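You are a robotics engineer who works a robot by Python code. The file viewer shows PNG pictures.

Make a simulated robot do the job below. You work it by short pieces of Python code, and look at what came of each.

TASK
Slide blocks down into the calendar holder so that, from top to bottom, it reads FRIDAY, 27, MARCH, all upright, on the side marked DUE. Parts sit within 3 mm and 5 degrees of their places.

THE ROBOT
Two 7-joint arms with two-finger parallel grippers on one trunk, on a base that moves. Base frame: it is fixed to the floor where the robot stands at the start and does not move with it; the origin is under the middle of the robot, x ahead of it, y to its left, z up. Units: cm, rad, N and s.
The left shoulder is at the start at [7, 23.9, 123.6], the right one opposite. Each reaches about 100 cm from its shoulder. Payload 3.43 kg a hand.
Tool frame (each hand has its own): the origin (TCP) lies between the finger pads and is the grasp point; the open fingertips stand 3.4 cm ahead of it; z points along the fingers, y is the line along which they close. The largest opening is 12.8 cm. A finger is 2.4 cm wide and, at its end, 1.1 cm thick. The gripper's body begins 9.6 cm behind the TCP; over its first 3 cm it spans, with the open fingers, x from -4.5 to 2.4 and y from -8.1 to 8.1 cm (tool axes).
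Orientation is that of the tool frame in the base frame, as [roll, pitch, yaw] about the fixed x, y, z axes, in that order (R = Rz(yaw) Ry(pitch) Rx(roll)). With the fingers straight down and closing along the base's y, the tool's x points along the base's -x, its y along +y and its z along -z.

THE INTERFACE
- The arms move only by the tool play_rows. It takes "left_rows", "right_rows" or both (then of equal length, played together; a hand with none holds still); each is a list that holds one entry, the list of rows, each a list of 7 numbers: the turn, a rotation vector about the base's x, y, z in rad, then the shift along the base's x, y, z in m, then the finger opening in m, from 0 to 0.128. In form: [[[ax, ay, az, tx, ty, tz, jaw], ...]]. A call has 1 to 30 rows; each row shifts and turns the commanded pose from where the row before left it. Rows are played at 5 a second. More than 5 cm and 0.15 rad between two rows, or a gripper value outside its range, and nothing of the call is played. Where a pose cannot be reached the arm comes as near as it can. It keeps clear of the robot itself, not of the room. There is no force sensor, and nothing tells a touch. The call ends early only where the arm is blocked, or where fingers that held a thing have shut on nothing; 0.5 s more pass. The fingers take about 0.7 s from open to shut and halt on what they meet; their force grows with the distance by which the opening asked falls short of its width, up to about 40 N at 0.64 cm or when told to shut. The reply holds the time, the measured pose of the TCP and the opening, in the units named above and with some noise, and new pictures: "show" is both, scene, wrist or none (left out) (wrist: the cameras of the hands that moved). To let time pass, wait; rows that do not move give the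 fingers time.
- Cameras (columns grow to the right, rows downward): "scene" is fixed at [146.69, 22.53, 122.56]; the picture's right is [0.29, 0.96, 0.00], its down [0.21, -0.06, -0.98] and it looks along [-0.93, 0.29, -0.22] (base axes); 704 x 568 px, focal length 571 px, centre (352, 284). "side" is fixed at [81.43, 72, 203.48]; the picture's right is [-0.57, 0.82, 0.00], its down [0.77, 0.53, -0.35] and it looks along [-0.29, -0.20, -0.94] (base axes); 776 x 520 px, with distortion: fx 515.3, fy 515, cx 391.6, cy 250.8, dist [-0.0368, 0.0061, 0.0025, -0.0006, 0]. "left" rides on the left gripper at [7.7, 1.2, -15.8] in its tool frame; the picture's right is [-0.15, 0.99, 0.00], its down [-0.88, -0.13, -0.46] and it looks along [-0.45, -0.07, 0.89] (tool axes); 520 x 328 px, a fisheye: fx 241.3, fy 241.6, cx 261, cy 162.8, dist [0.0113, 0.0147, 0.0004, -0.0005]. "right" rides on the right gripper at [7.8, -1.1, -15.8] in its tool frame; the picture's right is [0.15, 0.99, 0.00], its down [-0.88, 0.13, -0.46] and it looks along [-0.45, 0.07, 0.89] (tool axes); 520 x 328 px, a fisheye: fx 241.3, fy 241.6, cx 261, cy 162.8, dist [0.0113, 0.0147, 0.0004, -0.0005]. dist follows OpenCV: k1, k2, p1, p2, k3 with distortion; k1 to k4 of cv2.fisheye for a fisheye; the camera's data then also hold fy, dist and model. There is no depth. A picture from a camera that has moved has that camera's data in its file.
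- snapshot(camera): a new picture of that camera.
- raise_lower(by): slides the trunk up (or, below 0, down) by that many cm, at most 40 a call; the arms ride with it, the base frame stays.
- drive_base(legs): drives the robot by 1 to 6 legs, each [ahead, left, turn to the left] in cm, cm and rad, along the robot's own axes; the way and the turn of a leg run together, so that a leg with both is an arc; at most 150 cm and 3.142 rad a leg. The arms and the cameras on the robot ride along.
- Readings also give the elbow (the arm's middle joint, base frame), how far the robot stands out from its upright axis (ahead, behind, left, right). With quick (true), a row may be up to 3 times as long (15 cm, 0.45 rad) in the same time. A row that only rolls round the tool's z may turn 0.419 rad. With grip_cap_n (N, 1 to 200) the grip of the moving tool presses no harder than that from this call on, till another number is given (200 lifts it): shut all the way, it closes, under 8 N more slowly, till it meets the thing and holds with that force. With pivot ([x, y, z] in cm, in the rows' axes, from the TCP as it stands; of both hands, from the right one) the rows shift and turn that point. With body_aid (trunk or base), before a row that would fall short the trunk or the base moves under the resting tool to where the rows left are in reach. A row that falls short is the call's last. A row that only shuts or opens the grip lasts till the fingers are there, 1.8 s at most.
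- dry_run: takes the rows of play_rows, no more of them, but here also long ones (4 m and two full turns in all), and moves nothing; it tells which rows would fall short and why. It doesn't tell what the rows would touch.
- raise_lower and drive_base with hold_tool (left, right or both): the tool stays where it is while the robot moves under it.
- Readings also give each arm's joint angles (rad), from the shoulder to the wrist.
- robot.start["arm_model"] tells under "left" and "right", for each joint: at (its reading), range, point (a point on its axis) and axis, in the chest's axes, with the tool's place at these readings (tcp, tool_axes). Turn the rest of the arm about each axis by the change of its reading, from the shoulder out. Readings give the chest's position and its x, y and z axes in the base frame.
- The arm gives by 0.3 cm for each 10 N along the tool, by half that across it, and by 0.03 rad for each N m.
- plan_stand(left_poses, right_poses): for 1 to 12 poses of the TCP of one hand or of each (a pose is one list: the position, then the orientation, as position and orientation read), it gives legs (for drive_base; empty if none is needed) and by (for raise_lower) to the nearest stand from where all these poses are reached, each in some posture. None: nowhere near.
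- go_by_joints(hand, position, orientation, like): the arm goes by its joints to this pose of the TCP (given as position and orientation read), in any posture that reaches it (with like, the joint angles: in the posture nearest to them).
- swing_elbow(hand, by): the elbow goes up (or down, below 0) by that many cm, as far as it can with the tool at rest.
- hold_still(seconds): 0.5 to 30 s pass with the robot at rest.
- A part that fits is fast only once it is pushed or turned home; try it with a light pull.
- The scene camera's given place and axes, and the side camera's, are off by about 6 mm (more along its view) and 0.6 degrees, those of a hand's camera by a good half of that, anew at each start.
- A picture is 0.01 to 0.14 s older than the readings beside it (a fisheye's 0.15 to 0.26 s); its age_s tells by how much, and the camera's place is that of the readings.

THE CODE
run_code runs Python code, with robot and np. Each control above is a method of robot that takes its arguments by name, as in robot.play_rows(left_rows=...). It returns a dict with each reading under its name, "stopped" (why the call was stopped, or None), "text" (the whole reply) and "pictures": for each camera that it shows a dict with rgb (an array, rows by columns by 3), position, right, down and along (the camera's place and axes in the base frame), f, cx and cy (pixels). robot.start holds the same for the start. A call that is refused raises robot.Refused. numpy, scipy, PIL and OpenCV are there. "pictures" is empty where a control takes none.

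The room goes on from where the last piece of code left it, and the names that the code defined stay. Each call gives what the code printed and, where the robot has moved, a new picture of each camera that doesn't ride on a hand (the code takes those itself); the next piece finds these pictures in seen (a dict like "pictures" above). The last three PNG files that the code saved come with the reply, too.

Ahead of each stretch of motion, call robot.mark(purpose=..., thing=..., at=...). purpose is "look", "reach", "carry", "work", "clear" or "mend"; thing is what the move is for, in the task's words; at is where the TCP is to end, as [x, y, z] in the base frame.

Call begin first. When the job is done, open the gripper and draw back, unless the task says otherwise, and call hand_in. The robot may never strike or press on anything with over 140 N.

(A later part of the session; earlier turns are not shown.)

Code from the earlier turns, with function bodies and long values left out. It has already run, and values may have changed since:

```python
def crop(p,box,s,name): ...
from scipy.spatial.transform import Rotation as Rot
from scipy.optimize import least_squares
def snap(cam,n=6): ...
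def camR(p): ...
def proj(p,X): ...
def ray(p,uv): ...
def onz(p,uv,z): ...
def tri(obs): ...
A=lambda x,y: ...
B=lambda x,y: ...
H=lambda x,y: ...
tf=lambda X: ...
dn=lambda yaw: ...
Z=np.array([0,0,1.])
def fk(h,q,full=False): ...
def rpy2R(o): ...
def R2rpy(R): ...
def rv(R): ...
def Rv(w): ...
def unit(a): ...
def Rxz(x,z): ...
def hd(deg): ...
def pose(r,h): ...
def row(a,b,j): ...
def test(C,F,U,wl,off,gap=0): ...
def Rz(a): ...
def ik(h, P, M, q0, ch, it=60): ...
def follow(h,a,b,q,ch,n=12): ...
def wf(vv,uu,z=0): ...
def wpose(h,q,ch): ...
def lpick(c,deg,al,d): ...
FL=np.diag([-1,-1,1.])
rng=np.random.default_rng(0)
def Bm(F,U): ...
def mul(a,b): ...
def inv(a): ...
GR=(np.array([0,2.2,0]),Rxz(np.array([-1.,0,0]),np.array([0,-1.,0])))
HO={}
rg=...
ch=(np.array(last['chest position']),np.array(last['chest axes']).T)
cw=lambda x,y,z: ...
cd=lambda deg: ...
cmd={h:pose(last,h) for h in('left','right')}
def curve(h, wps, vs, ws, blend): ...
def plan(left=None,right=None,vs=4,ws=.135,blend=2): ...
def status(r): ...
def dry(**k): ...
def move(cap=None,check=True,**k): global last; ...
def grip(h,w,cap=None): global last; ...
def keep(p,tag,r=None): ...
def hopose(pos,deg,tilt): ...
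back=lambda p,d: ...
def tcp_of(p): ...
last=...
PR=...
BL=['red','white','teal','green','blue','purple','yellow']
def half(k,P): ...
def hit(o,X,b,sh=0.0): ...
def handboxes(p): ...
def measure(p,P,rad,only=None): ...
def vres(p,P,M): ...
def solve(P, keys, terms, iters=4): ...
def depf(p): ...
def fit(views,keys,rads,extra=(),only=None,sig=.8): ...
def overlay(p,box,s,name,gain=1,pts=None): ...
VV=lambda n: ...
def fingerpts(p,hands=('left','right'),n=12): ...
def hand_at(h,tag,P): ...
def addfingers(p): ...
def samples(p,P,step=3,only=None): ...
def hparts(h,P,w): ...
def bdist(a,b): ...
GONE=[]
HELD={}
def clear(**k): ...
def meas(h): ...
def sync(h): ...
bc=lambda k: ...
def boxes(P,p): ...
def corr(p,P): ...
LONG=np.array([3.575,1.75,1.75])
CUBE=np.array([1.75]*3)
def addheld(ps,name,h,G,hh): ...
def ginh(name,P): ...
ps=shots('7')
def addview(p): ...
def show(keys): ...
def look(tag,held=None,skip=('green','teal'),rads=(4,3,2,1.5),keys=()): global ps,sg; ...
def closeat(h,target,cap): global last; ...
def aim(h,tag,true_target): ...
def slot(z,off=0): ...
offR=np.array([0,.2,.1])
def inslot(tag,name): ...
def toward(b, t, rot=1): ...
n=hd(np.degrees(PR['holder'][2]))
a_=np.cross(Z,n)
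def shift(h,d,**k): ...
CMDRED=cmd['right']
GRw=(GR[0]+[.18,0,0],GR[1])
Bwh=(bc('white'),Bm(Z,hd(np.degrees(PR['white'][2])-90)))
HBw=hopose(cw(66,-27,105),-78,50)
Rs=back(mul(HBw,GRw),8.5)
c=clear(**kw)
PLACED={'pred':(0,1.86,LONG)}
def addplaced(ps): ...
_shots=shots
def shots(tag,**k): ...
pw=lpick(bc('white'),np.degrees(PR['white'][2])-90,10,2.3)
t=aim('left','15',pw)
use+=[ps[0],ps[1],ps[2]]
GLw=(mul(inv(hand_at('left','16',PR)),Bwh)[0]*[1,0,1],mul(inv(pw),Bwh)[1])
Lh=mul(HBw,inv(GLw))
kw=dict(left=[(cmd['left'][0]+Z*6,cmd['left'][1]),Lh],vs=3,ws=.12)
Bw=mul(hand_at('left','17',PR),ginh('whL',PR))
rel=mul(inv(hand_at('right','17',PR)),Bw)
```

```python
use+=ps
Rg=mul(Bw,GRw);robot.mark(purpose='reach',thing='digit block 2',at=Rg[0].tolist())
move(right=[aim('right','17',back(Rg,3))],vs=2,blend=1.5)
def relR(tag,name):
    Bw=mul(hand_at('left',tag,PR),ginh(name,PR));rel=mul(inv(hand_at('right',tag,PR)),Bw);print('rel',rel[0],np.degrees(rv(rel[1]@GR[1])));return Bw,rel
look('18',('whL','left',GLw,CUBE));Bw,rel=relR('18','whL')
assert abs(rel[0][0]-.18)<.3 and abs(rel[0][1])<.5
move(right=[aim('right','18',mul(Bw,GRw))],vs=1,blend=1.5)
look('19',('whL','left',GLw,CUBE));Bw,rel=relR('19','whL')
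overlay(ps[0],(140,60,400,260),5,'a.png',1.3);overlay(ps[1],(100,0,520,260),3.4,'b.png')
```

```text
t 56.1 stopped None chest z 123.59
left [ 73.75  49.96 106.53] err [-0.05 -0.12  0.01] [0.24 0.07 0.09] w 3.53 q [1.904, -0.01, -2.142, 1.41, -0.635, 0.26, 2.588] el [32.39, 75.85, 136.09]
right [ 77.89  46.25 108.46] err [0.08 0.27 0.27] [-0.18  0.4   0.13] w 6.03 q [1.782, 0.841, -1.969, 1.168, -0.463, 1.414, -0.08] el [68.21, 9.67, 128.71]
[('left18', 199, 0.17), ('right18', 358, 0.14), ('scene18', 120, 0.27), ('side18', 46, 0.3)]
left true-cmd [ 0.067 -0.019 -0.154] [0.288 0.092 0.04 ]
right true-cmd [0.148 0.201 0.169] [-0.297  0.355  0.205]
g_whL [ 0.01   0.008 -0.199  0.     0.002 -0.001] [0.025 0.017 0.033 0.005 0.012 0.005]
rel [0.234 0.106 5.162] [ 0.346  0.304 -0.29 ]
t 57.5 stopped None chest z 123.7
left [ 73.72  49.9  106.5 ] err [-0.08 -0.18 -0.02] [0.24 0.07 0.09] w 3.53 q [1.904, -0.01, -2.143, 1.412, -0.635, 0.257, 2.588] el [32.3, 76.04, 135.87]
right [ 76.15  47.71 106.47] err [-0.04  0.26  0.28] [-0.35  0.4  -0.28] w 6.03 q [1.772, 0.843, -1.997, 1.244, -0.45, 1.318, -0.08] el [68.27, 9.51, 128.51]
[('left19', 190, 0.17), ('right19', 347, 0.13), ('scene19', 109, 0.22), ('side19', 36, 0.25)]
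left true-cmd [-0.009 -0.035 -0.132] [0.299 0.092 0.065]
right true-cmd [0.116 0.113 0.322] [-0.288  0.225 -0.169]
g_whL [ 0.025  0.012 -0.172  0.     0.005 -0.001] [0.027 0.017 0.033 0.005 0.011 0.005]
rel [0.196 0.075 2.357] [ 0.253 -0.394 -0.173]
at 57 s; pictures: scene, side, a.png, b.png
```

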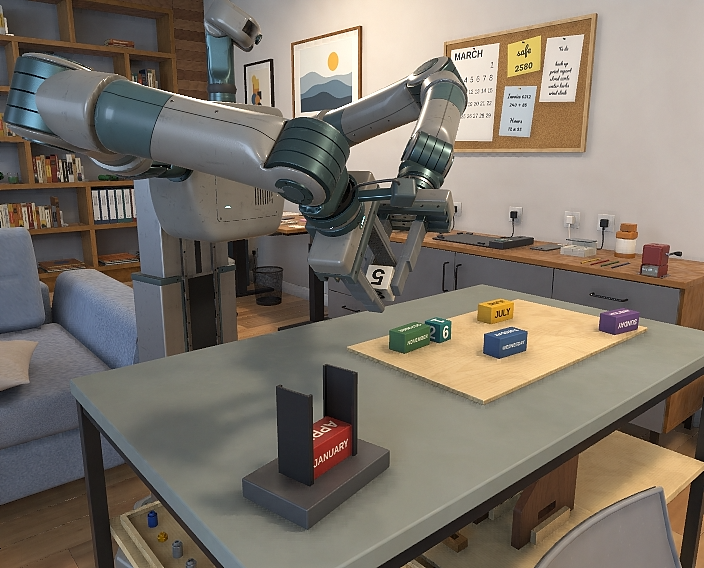

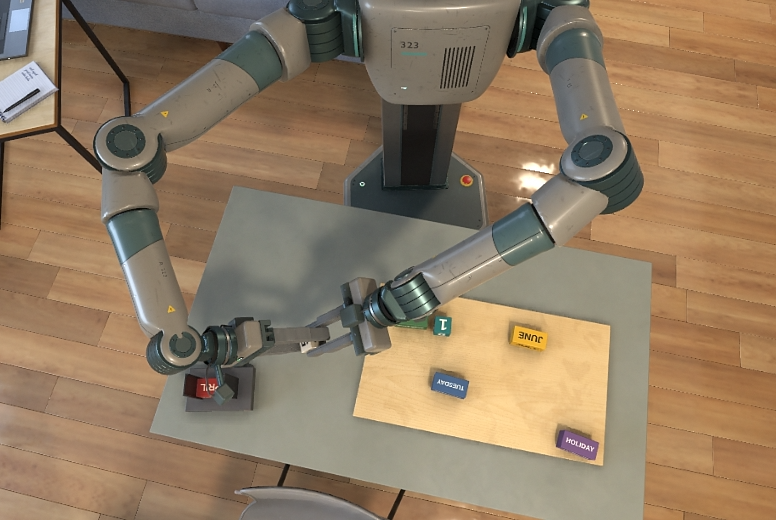

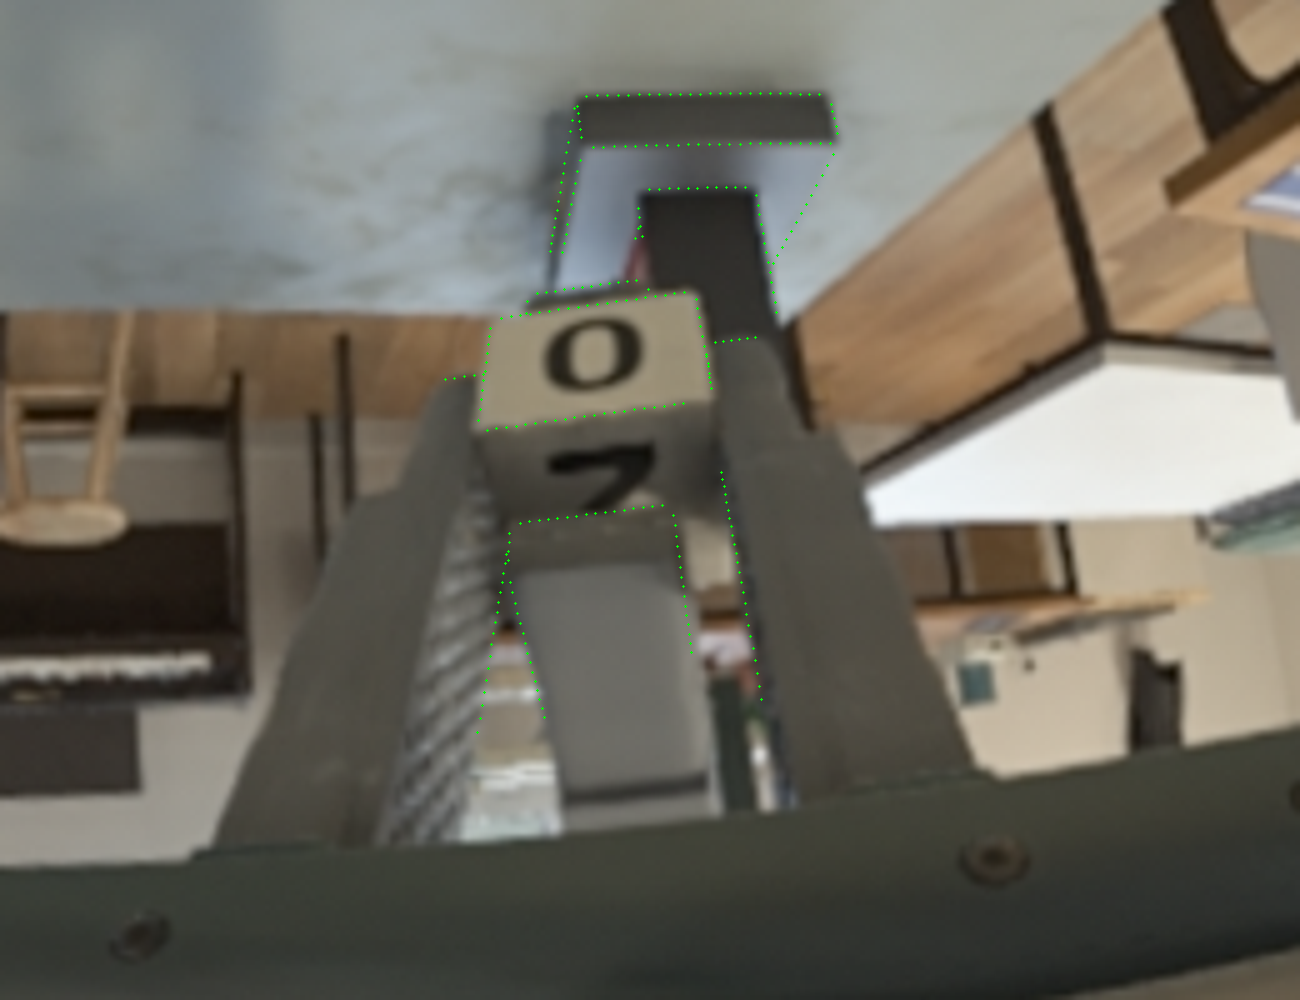

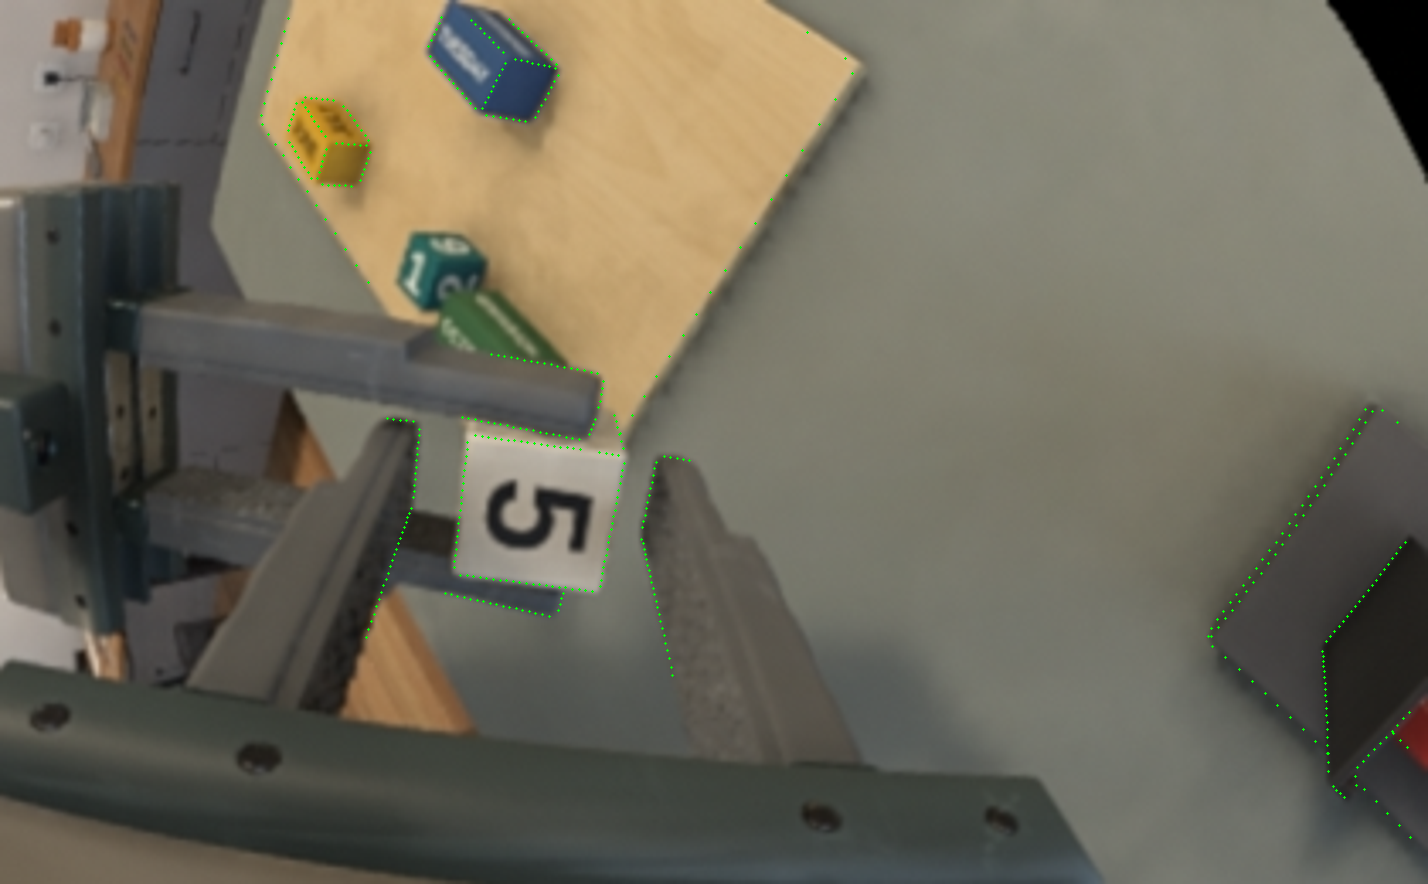

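```python
use+=ps[:2]
grip('right',0,20);assert 3.2<last['right_width']<3.7
robot.mark(purpose='clear',thing='digit block 2',at=back(cmd['left'],7)[0].tolist())
grip('left',9.6);del HELD['left'];GRw2=(np.array([.2,0,2.35]),inv(GR)[1]);HELD['right']=(GRw2,CUBE,3.53)
pp_=lpick(bc('purple'),np.degrees(PR['purple'][2]),45,2.7);Bpu=(bc('purple'),Bm(-hd(np.degrees(PR['purple'][2])),-Z))
qH=np.array([1.895, 0.747, -2.121, 1.007, -1.196, 1.428, -1.388])
for fl,qp in((0,[1.306,0.716,-1.487,1.294,1.164,-0.671,0.343]),(1,[1.338,0.718,-1.546,1.294,-1.959,0.643,0.362])):
    G_=mul(inv(Bpu),(pp_[0],pp_[1]@FL if fl else pp_[1]));q0=np.r_[qp,qH]
    def res(x):
        bl=mul(fk('left',x[:7]),inv(G_));br=mul(fk('right',x[7:]),inv(GR))
        pl=fk('left',x[:7],True)[2];pr=fk('right',x[7:],True)[2]
        w=np.array([1.5,1.5,1,1.2,.7,.7,.5]*2)
        return np.r_[(bl[0]-br[0]),30*rv(bl[1]@br[1].T),w*(x-q0),5*np.maximum(0,rg[:,0]+.35-x),5*np.maximum(0,x-rg[:,1]+.35),.12*(bl[0]-[68,-14,-14]),.3*np.maximum(0,-12-np.r_[pl[3:,2],pr[3:,2]]),3*max(0,(-x[5] if fl else x[5])+.5),3*max(0,.4-x[12])]
    out=[least_squares(res,q0+rng.normal(0,.1 if i==0 else .6,14),max_nfev=60) for i in range(8)];out.sort(key=lambda s:s.cost);lc=-1
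    for s in out:
        if s.cost-lc<.05 or s.cost>out[0].cost+1.5:continue
        lc=s.cost;x=s.x;b=mul(fk('left',x[:7]),inv(G_));print(fl,round(lc,2),x[:7],x[7:],'\n   pos',b[0],'zL',fk('left',x[:7])[1][:,2],'xL',fk('left',x[:7])[1][:,0],'zR',fk('right',x[7:])[1][:,2],'xR',fk('right',x[7:])[1][:,0])
        HO.setdefault('pu%d'%fl,b)
    print(dry(left=[back(cmd['left'],7),(back(pp_,9)[0],pp_[1]@FL if fl else pp_[1])]))
```

```text
t 58.8 stopped None chest z 123.7
left [ 73.78  50.06 106.56] err [-0.02 -0.02  0.04] [ 0.13  0.24 -0.03] w 3.53 q [1.906, -0.01, -2.142, 1.41, -0.635, 0.262, 2.588] el [32.36, 75.96, 136.09]
right [ 76.18  47.68 106.45] err [-0.01  0.23  0.26] [-0.18  0.33 -0.17] w 3.52 q [1.77, 0.843, -1.995, 1.243, -0.452, 1.319, -0.08] el [68.01, 9.77, 128.36]
t 59.6 stopped None chest z 123.7
left [ 73.81  50.17 106.39] err [ 0.01  0.09 -0.13] [ 0.06  0.15 -0.03] w 9.57 q [1.902, -0.01, -2.142, 1.412, -0.635, 0.258, 2.587] el [32.75, 76.17, 136.11]
right [ 76.21  47.7  106.47] err [0.02 0.25 0.28] [-0.36  0.56 -0.17] w 3.5 q [1.768, 0.841, -1.995, 1.241, -0.449, 1.321, -0.08] el [68.01, 9.77, 128.36]
0 1.3 [ 1.238  0.419 -1.271  1.525  1.96  -0.461  2.075] [ 1.773  0.739 -1.979  1.345 -0.273  0.94  -0.3  ] 
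   pos [ 70.802 -13.944 -14.021] zL [ 0.227 -0.95  -0.214] xL [-0.293 -0.276  0.915] zR [ 0.046  0.867 -0.496] xR [0.929 0.146 0.341]
0 1.72 [ 1.383  0.462 -1.618  1.896 -0.047 -0.457 -1.796] [ 1.759  0.524 -1.972  0.977 -0.344  1.539 -0.32 ] 
   pos [ 67.468 -14.763 -13.731] zL [ 0.545 -0.829 -0.129] xL [-0.03  -0.174  0.984] zR [-0.363  0.709 -0.605] xR [0.838 0.532 0.12 ]
(17, 'every row is in reach')
1 1.3 [ 1.244  0.421 -1.282  1.523 -1.161  0.458  2.068] [ 1.773  0.738 -1.98   1.343 -0.272  0.943 -0.292] 
   pos [ 70.762 -13.954 -14.082] zL [ 0.223 -0.951 -0.215] xL [ 0.285  0.275 -0.918] zR [ 0.043  0.867 -0.497] xR [0.932 0.145 0.332]
1 1.84 [ 1.438  0.468 -1.556  1.879 -2.525  0.447 -2.289] [ 1.708  0.537 -1.976  0.944 -0.2    1.586 -0.263] 
   pos [ 66.631 -14.636 -13.468] zL [ 0.458 -0.837 -0.299] xL [-0.115  0.277 -0.954] zR [-0.404  0.788 -0.464] xR [0.882 0.471 0.032]
(23, 'every row is in reach')
at 60 s; pictures: scene, side
```

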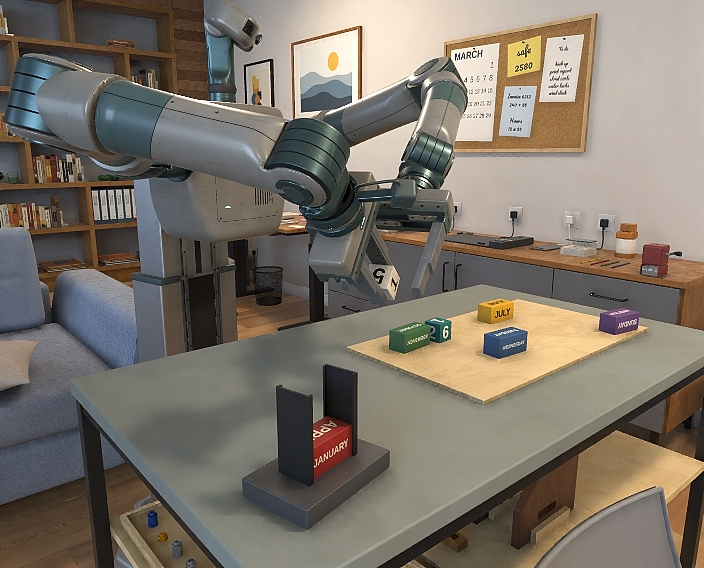

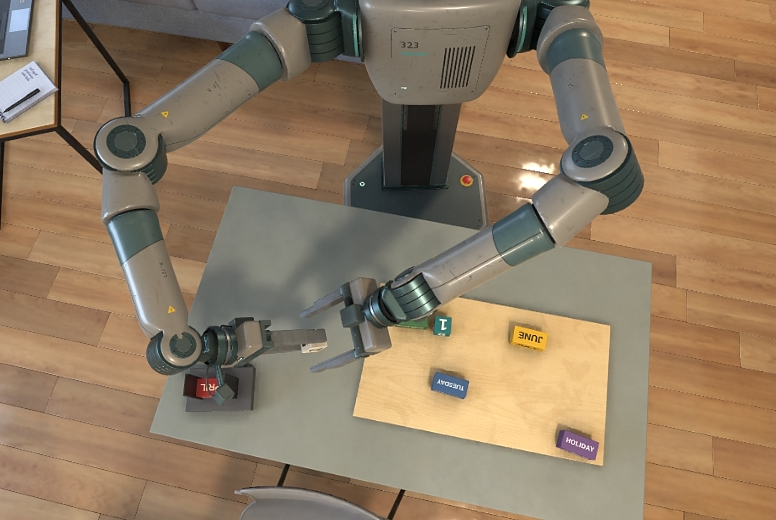

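```python
ch=(np.array(last['chest position']),np.array(last['chest axes']).T)
for fl in(0,1):
    pk=(pp_[0],pp_[1]@FL if fl else pp_[1]);hb=mul(ch,HO['pu%d'%fl]);hb=(hb[0],Rot.from_matrix(hb[1]).as_matrix());Lh=mul(hb,mul(inv(Bpu),pk))
    w=[back(cmd['left'],7),back(pk,9),pk,(pk[0]+Z*8,pk[1]),Lh]
    print(fl,dry(left=w));q=np.array(last['left_joint angles']);a=cmd['left']
    for b in w:
        r=follow('left',a,b,q,ch);q=r[0];print('  ',q,np.round(r[1:],2),np.degrees(np.linalg.norm(rv(b[1]@a[1].T))).round());a=b
```

```text
0 (39, 'every row is in reach')
   [ 2.021  0.106 -2.182  1.555 -0.444  0.255  2.432] [0.34 0.   0.38 0.25] 0.0
   [ 1.997  0.664 -2.564  1.588  1.076 -0.182  1.052] [2.62 0.14 0.   0.  ] 55.0
   [ 1.626  0.653 -2.114  1.302  1.355 -0.342  0.528] [0.9  0.   0.03 0.19] 0.0
   [ 1.631  0.726 -1.866  1.366  1.379 -0.574  0.407] [0.38 0.   0.48 0.37] 0.0
   [ 1.368  0.443 -1.482  1.525  2.277 -0.332  1.871] [2.15 0.   0.59 0.33] 137.0
1 (45, 'every row is in reach')
   [ 2.021  0.106 -2.182  1.555 -0.444  0.255  2.432] [0.34 0.   0.38 0.25] 0.0
   [ 1.86   0.782 -2.279  1.588 -1.927  0.362  0.749] [2.48 0.   0.28 0.36] 143.0
   [ 1.552  0.682 -1.964  1.301 -1.829  0.422  0.475] [0.62 0.   0.33 0.38] 0.0
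   [ 1.598  0.733 -1.805  1.365 -1.786  0.606  0.395] [0.28 0.   0.62 0.44] 0.0
   [ 1.384  0.443 -1.509  1.523 -0.805  0.322  1.832] [2.13 0.   0.8  0.32] 138.0
at 60 s; pictures: scene, side
```

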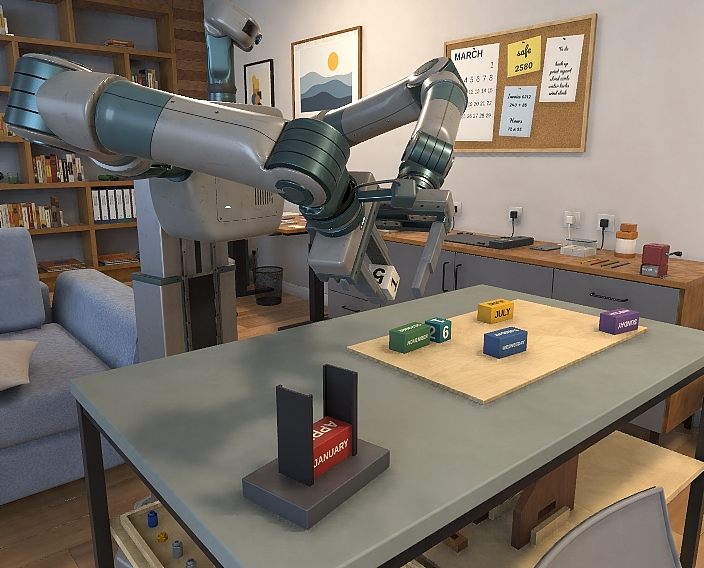

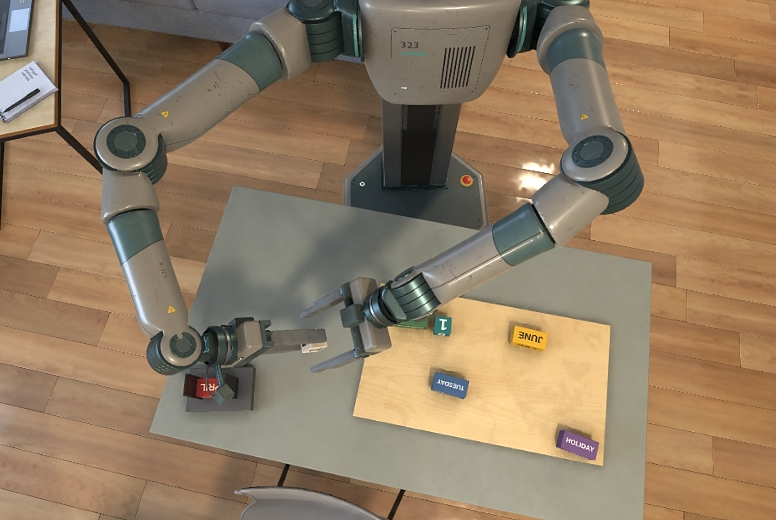

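```python
pk=(pp_[0],pp_[1]@FL);prep=back(pk,9)
kw=dict(left=[back(cmd['left'],7),prep],vs=3.5)
c=clear(**kw);print(c);assert all(d[0]>1.5 for k,d in c[1])
robot.mark(purpose='reach',thing='FRIDAY block',at=prep[0].tolist())
move(**kw)
tg=mul(slot(9.65+1.76+1.0,1.78),inv(GRw2));RC=CMDRED[1];offR=np.array([.1,.21,.22]);tg=(tg[0]-offR,RC)
kw=dict(right=[(tg[0]+Z*3,tg[1]),tg],vs=3)
c=clear(**kw);print(c);assert all(d[0]>.6 for k,d in c[1])
robot.mark(purpose='carry',thing='digit block 2',at=mul(slot(5.4,1.85),inv(GRw2))[0].tolist())
move(**kw)
WH=('whR','right',GRw2,CUBE)
look('20',WH,skip=(),keys=['purple']);b=inslot('20','whR');show(['purple'])
overlay(ps[1],(130,40,380,250),5.5,'a.png',1.5);overlay(ps[2],(240,300,400,460),7,'b.png',1.3);overlay(ps[0],(0,0,520,328),2.8,'c.png',1.3)
```

```text
(23, [(('Ltip', 'Rload'), (2.86, 0))])
t 64.8 stopped None chest z 123.72
left [ 52.58 101.32  98.74] err [-0.06  0.   -0.12] [-0.28  0.01 -0.08] w 9.57 q [1.792, 0.82, -2.147, 1.599, -1.925, 0.443, 0.684] el [4.71, 96.32, 128.81]
right [ 76.18  47.82 106.53] err [-0.01  0.37  0.34] [-0.48  0.52 -0.23] w 3.5 q [1.768, 0.843, -1.993, 1.237, -0.449, 1.325, -0.082] el [68.36, 9.37, 128.53]
(15, [(('Rload', 'lip1-1'), (0.87, 14)), (('Rload', 'wall1'), (0.93, 14)), (('Rload', 'lip11'), (0.93, 14)), (('Rtip', 'lip11'), (1.7, 14)), (('Rtip', 'lip1-1'), (1.71, 14)), (('Rtip', 'wall1'), (1.91, 14))])
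t 68.3 stopped None chest z 123.49
left [ 52.58 101.34  98.76] err [-0.06  0.02 -0.1 ] [-0.28  0.01  0.04] w 9.57 q [1.794, 0.82, -2.147, 1.599, -1.925, 0.445, 0.684] el [4.71, 96.32, 128.81]
right [ 92.61  36.7  104.93] err [-0.05  0.36  0.27] [-0.08 -0.08 -0.2 ] w 3.5 q [1.881, 0.75, -2.073, 1.059, -1.241, 1.435, -1.335] el [68.29, 12.9, 132.33]
[('left20', 257, 0.13), ('right20', 196, 0.2), ('scene20', 145, 0.26), ('side20', 34, 0.19)]
left true-cmd [ 0.046 -0.049 -0.169] [-0.301 -0.095 -0.146]
right true-cmd [-0.048  0.33   0.3  ] [-0.088 -0.113 -0.206]
g_whR [ 0.013 -0.026 -0.083  0.    -0.003 -0.   ] [0.017 0.02  0.026 0.006 0.011 0.005]
block in holder (n,a,z) [-0.074  1.955 12.571] rot [-0.708 -0.035  0.201]
purple [ 60.698 103.258   0.238] [0.048 0.037 0.009]
at 68 s; pictures: scene, side, a.png, b.png, c.png
```

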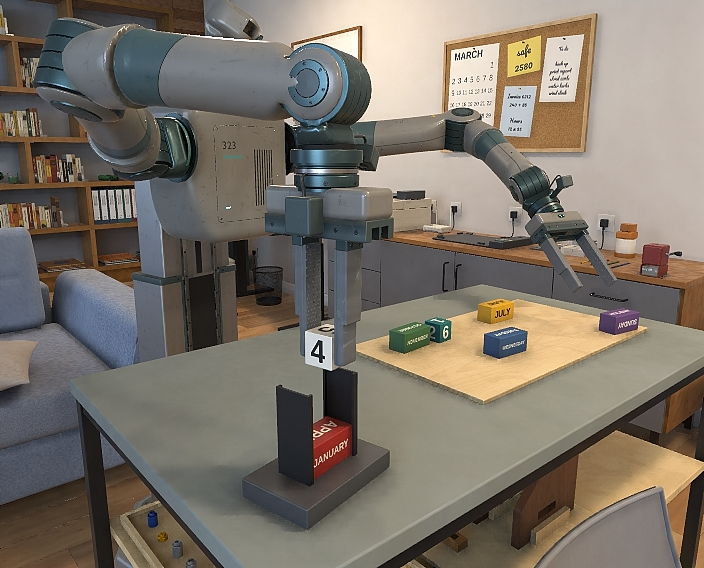

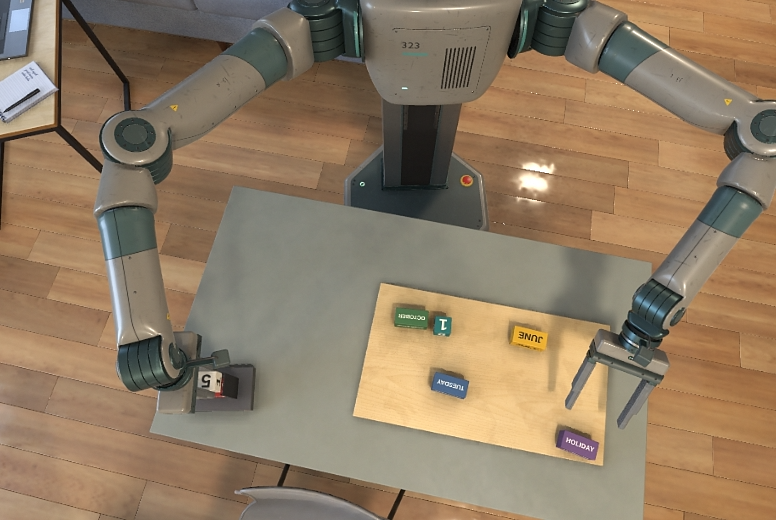

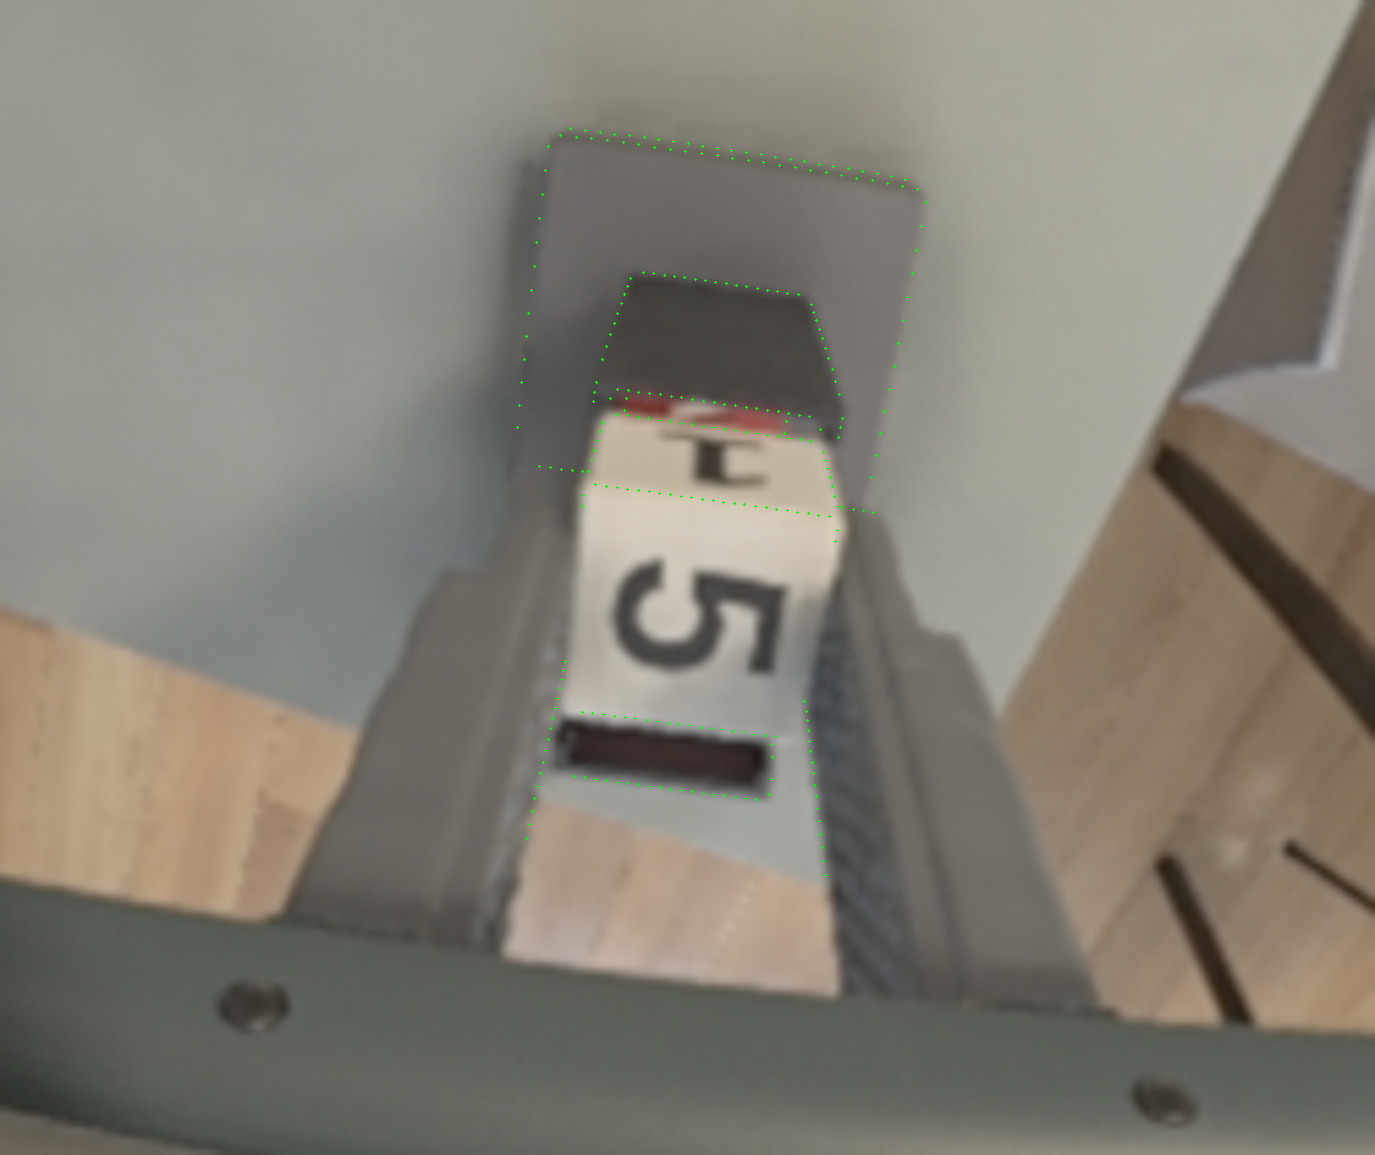

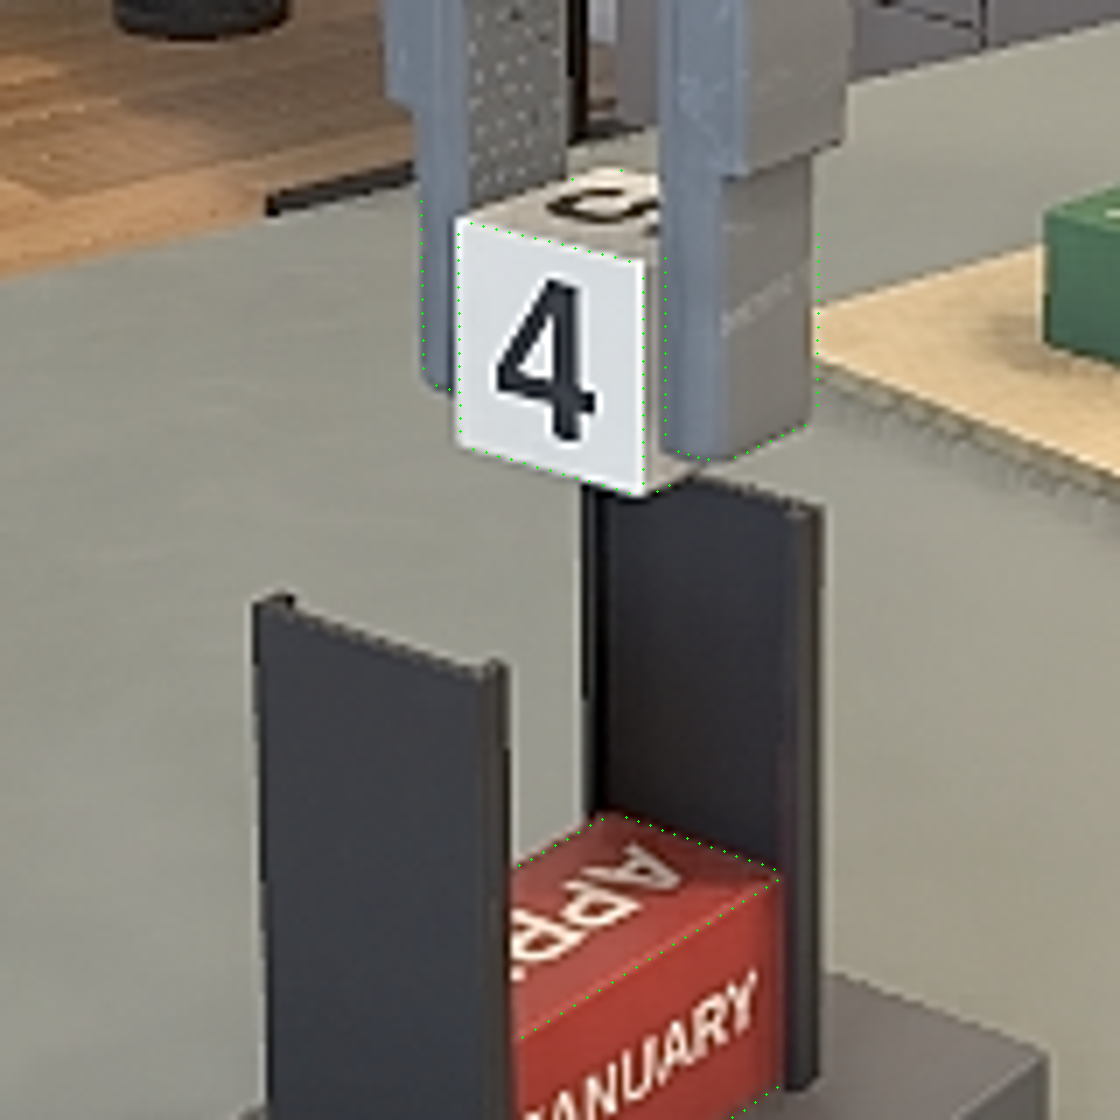

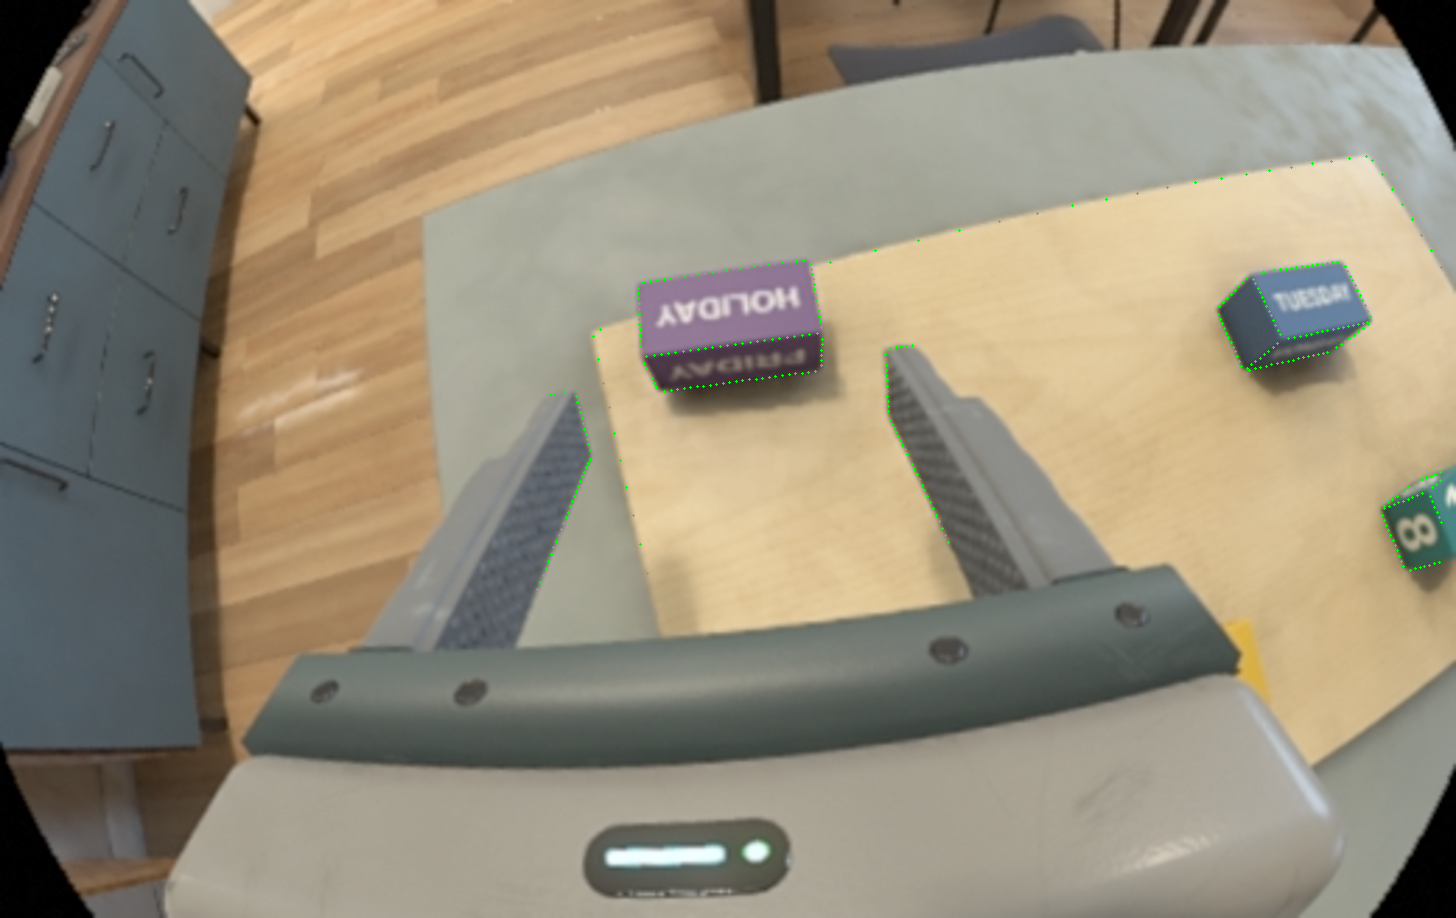

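```python
use+=ps[:3]
def hco(b): return Rz(PR['holder'][2]).T@(b[0]-slot(0)[0])
move(right=[toward(b,slot(9.65+1.76+.3,1.80),.6)],vs=.5,blend=1)
look('21',WH,skip=());b=inslot('21','whR');d=hco(b)
if abs(d[0])<.1 and abs(d[1]-1.8)<.11:
    shift('right',-Z*1.0-n*d[0]*.7-a_*(d[1]-1.8)*.7,vs=.35,blend=1)
    look('22',WH,skip=());b=inslot('22','whR');d=hco(b)
overlay(ps[1],(190,50,330,200),8,'a.png',1.5);ps[2]['skip']=['board']+BL;overlay(ps[2],(260,320,380,420),10,'b.png',1.3)
```

```text
t 69.9 stopped None chest z 123.49
left [ 52.57 101.35  98.76] err [-0.07  0.03 -0.1 ] [-0.28  0.01  0.04] w 9.57 q [1.794, 0.82, -2.147, 1.599, -1.925, 0.445, 0.684] el [4.71, 96.32, 128.81]
right [ 92.86  36.48 103.99] err [0.04 0.23 0.2 ] [-0.23  0.37 -0.19] w 3.5 q [1.862, 0.75, -2.07, 1.044, -1.236, 1.431, -1.349] el [68.1, 13.16, 131.62]
[('left21', 260, 0.12), ('right21', 207, 0.16), ('scene21', 124, 0.26), ('side21', 33, 0.27)]
left true-cmd [ 0.034 -0.049 -0.156] [-0.313 -0.108 -0.15 ]
right true-cmd [-0.071  0.284  0.214] [-0.257  0.151 -0.126]
g_whR [ 0.03  -0.013 -0.12   0.    -0.005 -0.   ] [0.018 0.023 0.026 0.006 0.011 0.006]
block in holder (n,a,z) [-0.045  1.797 11.659] rot [-0.362  0.293  0.154]
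t 71.0 stopped None chest z 123.49
left [ 52.58 101.35  98.76] err [-0.06  0.03 -0.1 ] [-0.28  0.01  0.04] w 9.57 q [1.794, 0.82, -2.147, 1.599, -1.925, 0.445, 0.684] el [4.71, 96.32, 128.81]
right [ 92.96  36.42 102.94] err [0.11 0.15 0.15] [-0.23  0.37 -0.19] w 3.5 q [1.845, 0.75, -2.068, 1.04, -1.239, 1.415, -1.351] el [68.56, 13.44, 131.18]
[('left22', 260, 0.12), ('right22', 211, 0.19), ('scene22', 124, 0.21), ('side22', 33, 0.22)]
left true-cmd [ 0.039 -0.056 -0.156] [-0.31  -0.104 -0.153]
right true-cmd [0.038 0.17  0.156] [-0.263  0.356 -0.159]
g_whR [ 0.064 -0.007 -0.143 -0.    -0.    -0.001] [0.018 0.023 0.025 0.006 0.01  0.006]
block in holder (n,a,z) [ 0.007  1.681 10.625] rot [0.012 0.446 0.159]
at 71 s; pictures: scene, side, a.png, b.png
```

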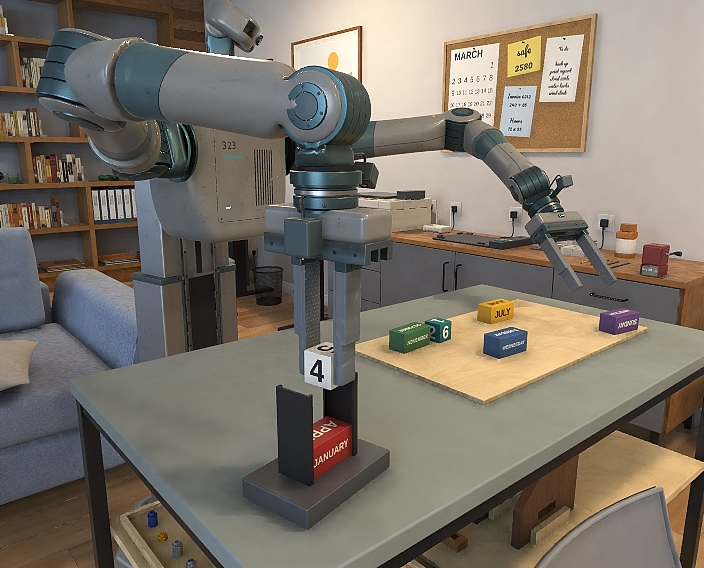

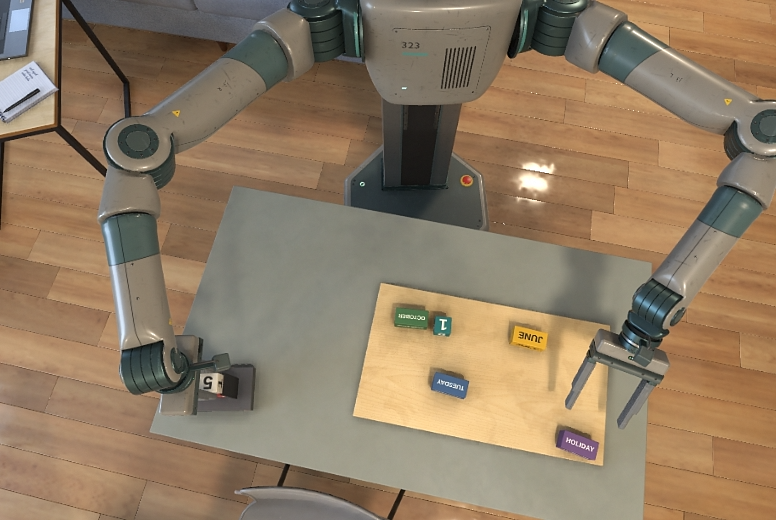

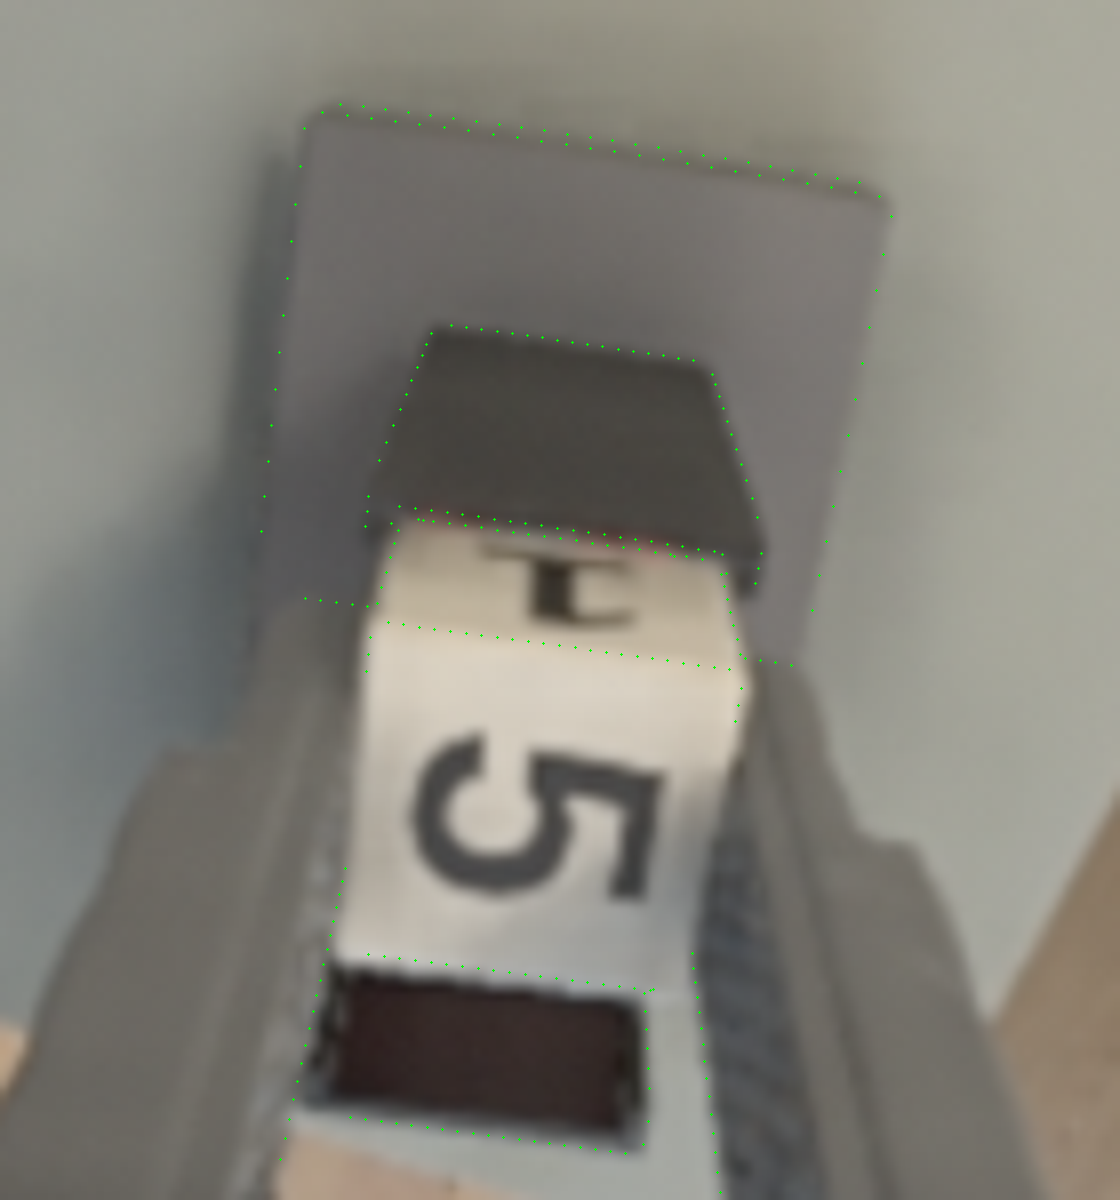

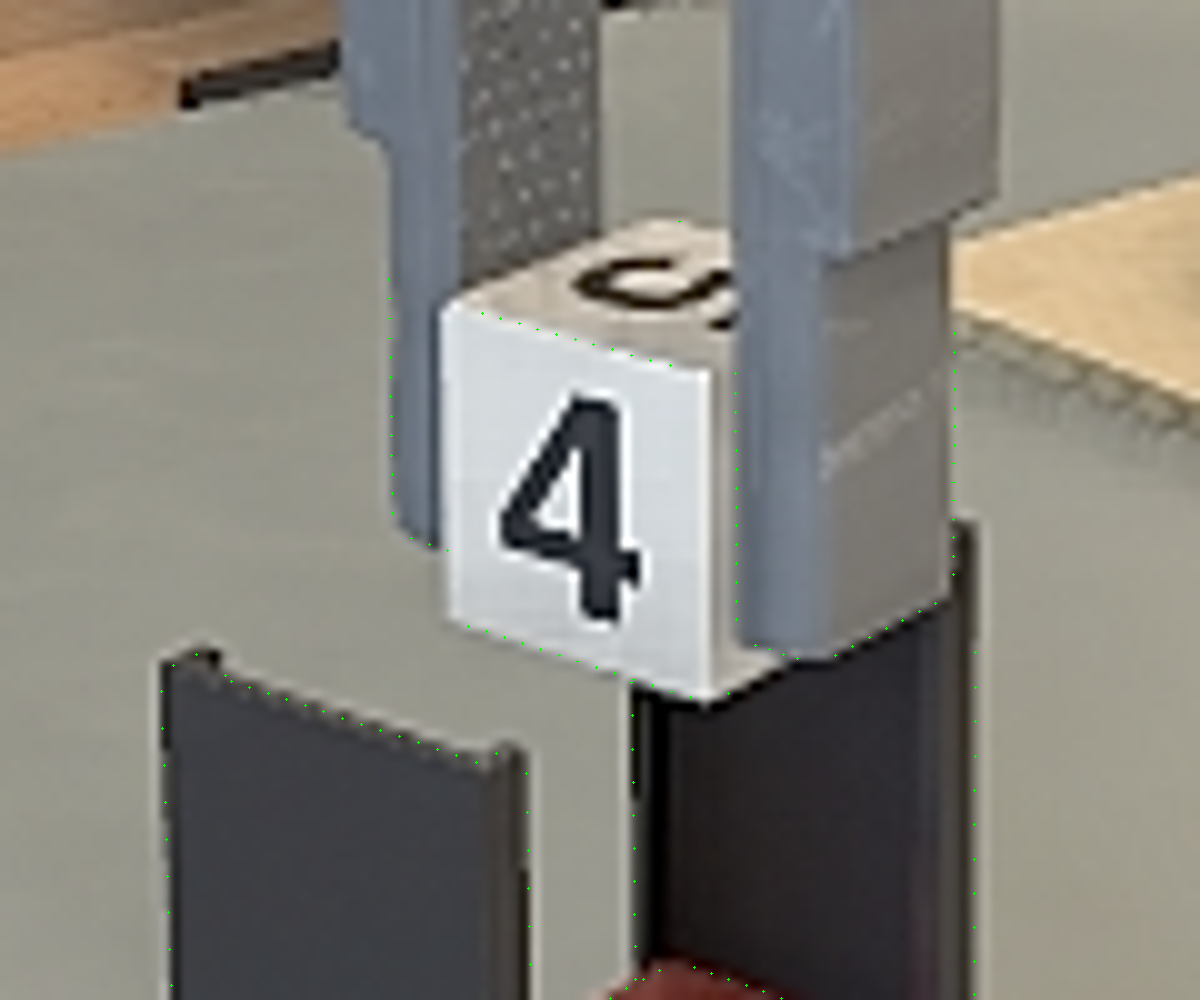

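```python
shift('right',-Z*(d[2]-5.4-.4)-n*d[0]-a_*(d[1]-1.88),vs=1,blend=2)
look('23',WH,skip=());b=inslot('23','whR');d=hco(b)
overlay(ps[1],(170,50,350,220),7,'a.png',1.5);ps[2]['skip']=['board']+BL;overlay(ps[2],(260,350,400,500),7,'b.png',1.3)
```

```text
t 72.7 stopped None chest z 123.67
left [ 52.58 101.36  98.75] err [-0.06  0.04 -0.11] [-0.28  0.01  0.04] w 9.57 q [1.792, 0.82, -2.147, 1.599, -1.927, 0.445, 0.686] el [4.71, 96.32, 128.81]
right [92.72 36.6  98.13] err [-0.    0.17  0.16] [-0.09  0.18 -0.31] w 3.5 q [1.785, 0.749, -2.096, 1.054, -1.241, 1.328, -1.34] el [68.27, 13.42, 129.25]
[('left23', 258, 0.13), ('right23', 185, 0.15), ('scene23', 102, 0.25), ('side23', 27, 0.28)]
left true-cmd [ 0.042 -0.042 -0.17 ] [-0.31  -0.096 -0.145]
right true-cmd [0.031 0.081 0.176] [-0.148  0.079 -0.204]
g_whR [-0.017  0.008 -0.227  0.    -0.009 -0.   ] [0.031 0.035 0.029 0.006 0.022 0.006]
block in holder (n,a,z) [-0.032  1.728  5.904] rot [-0.547  0.173  0.072]
at 73 s; pictures: scene, side, a.png, b.png
```

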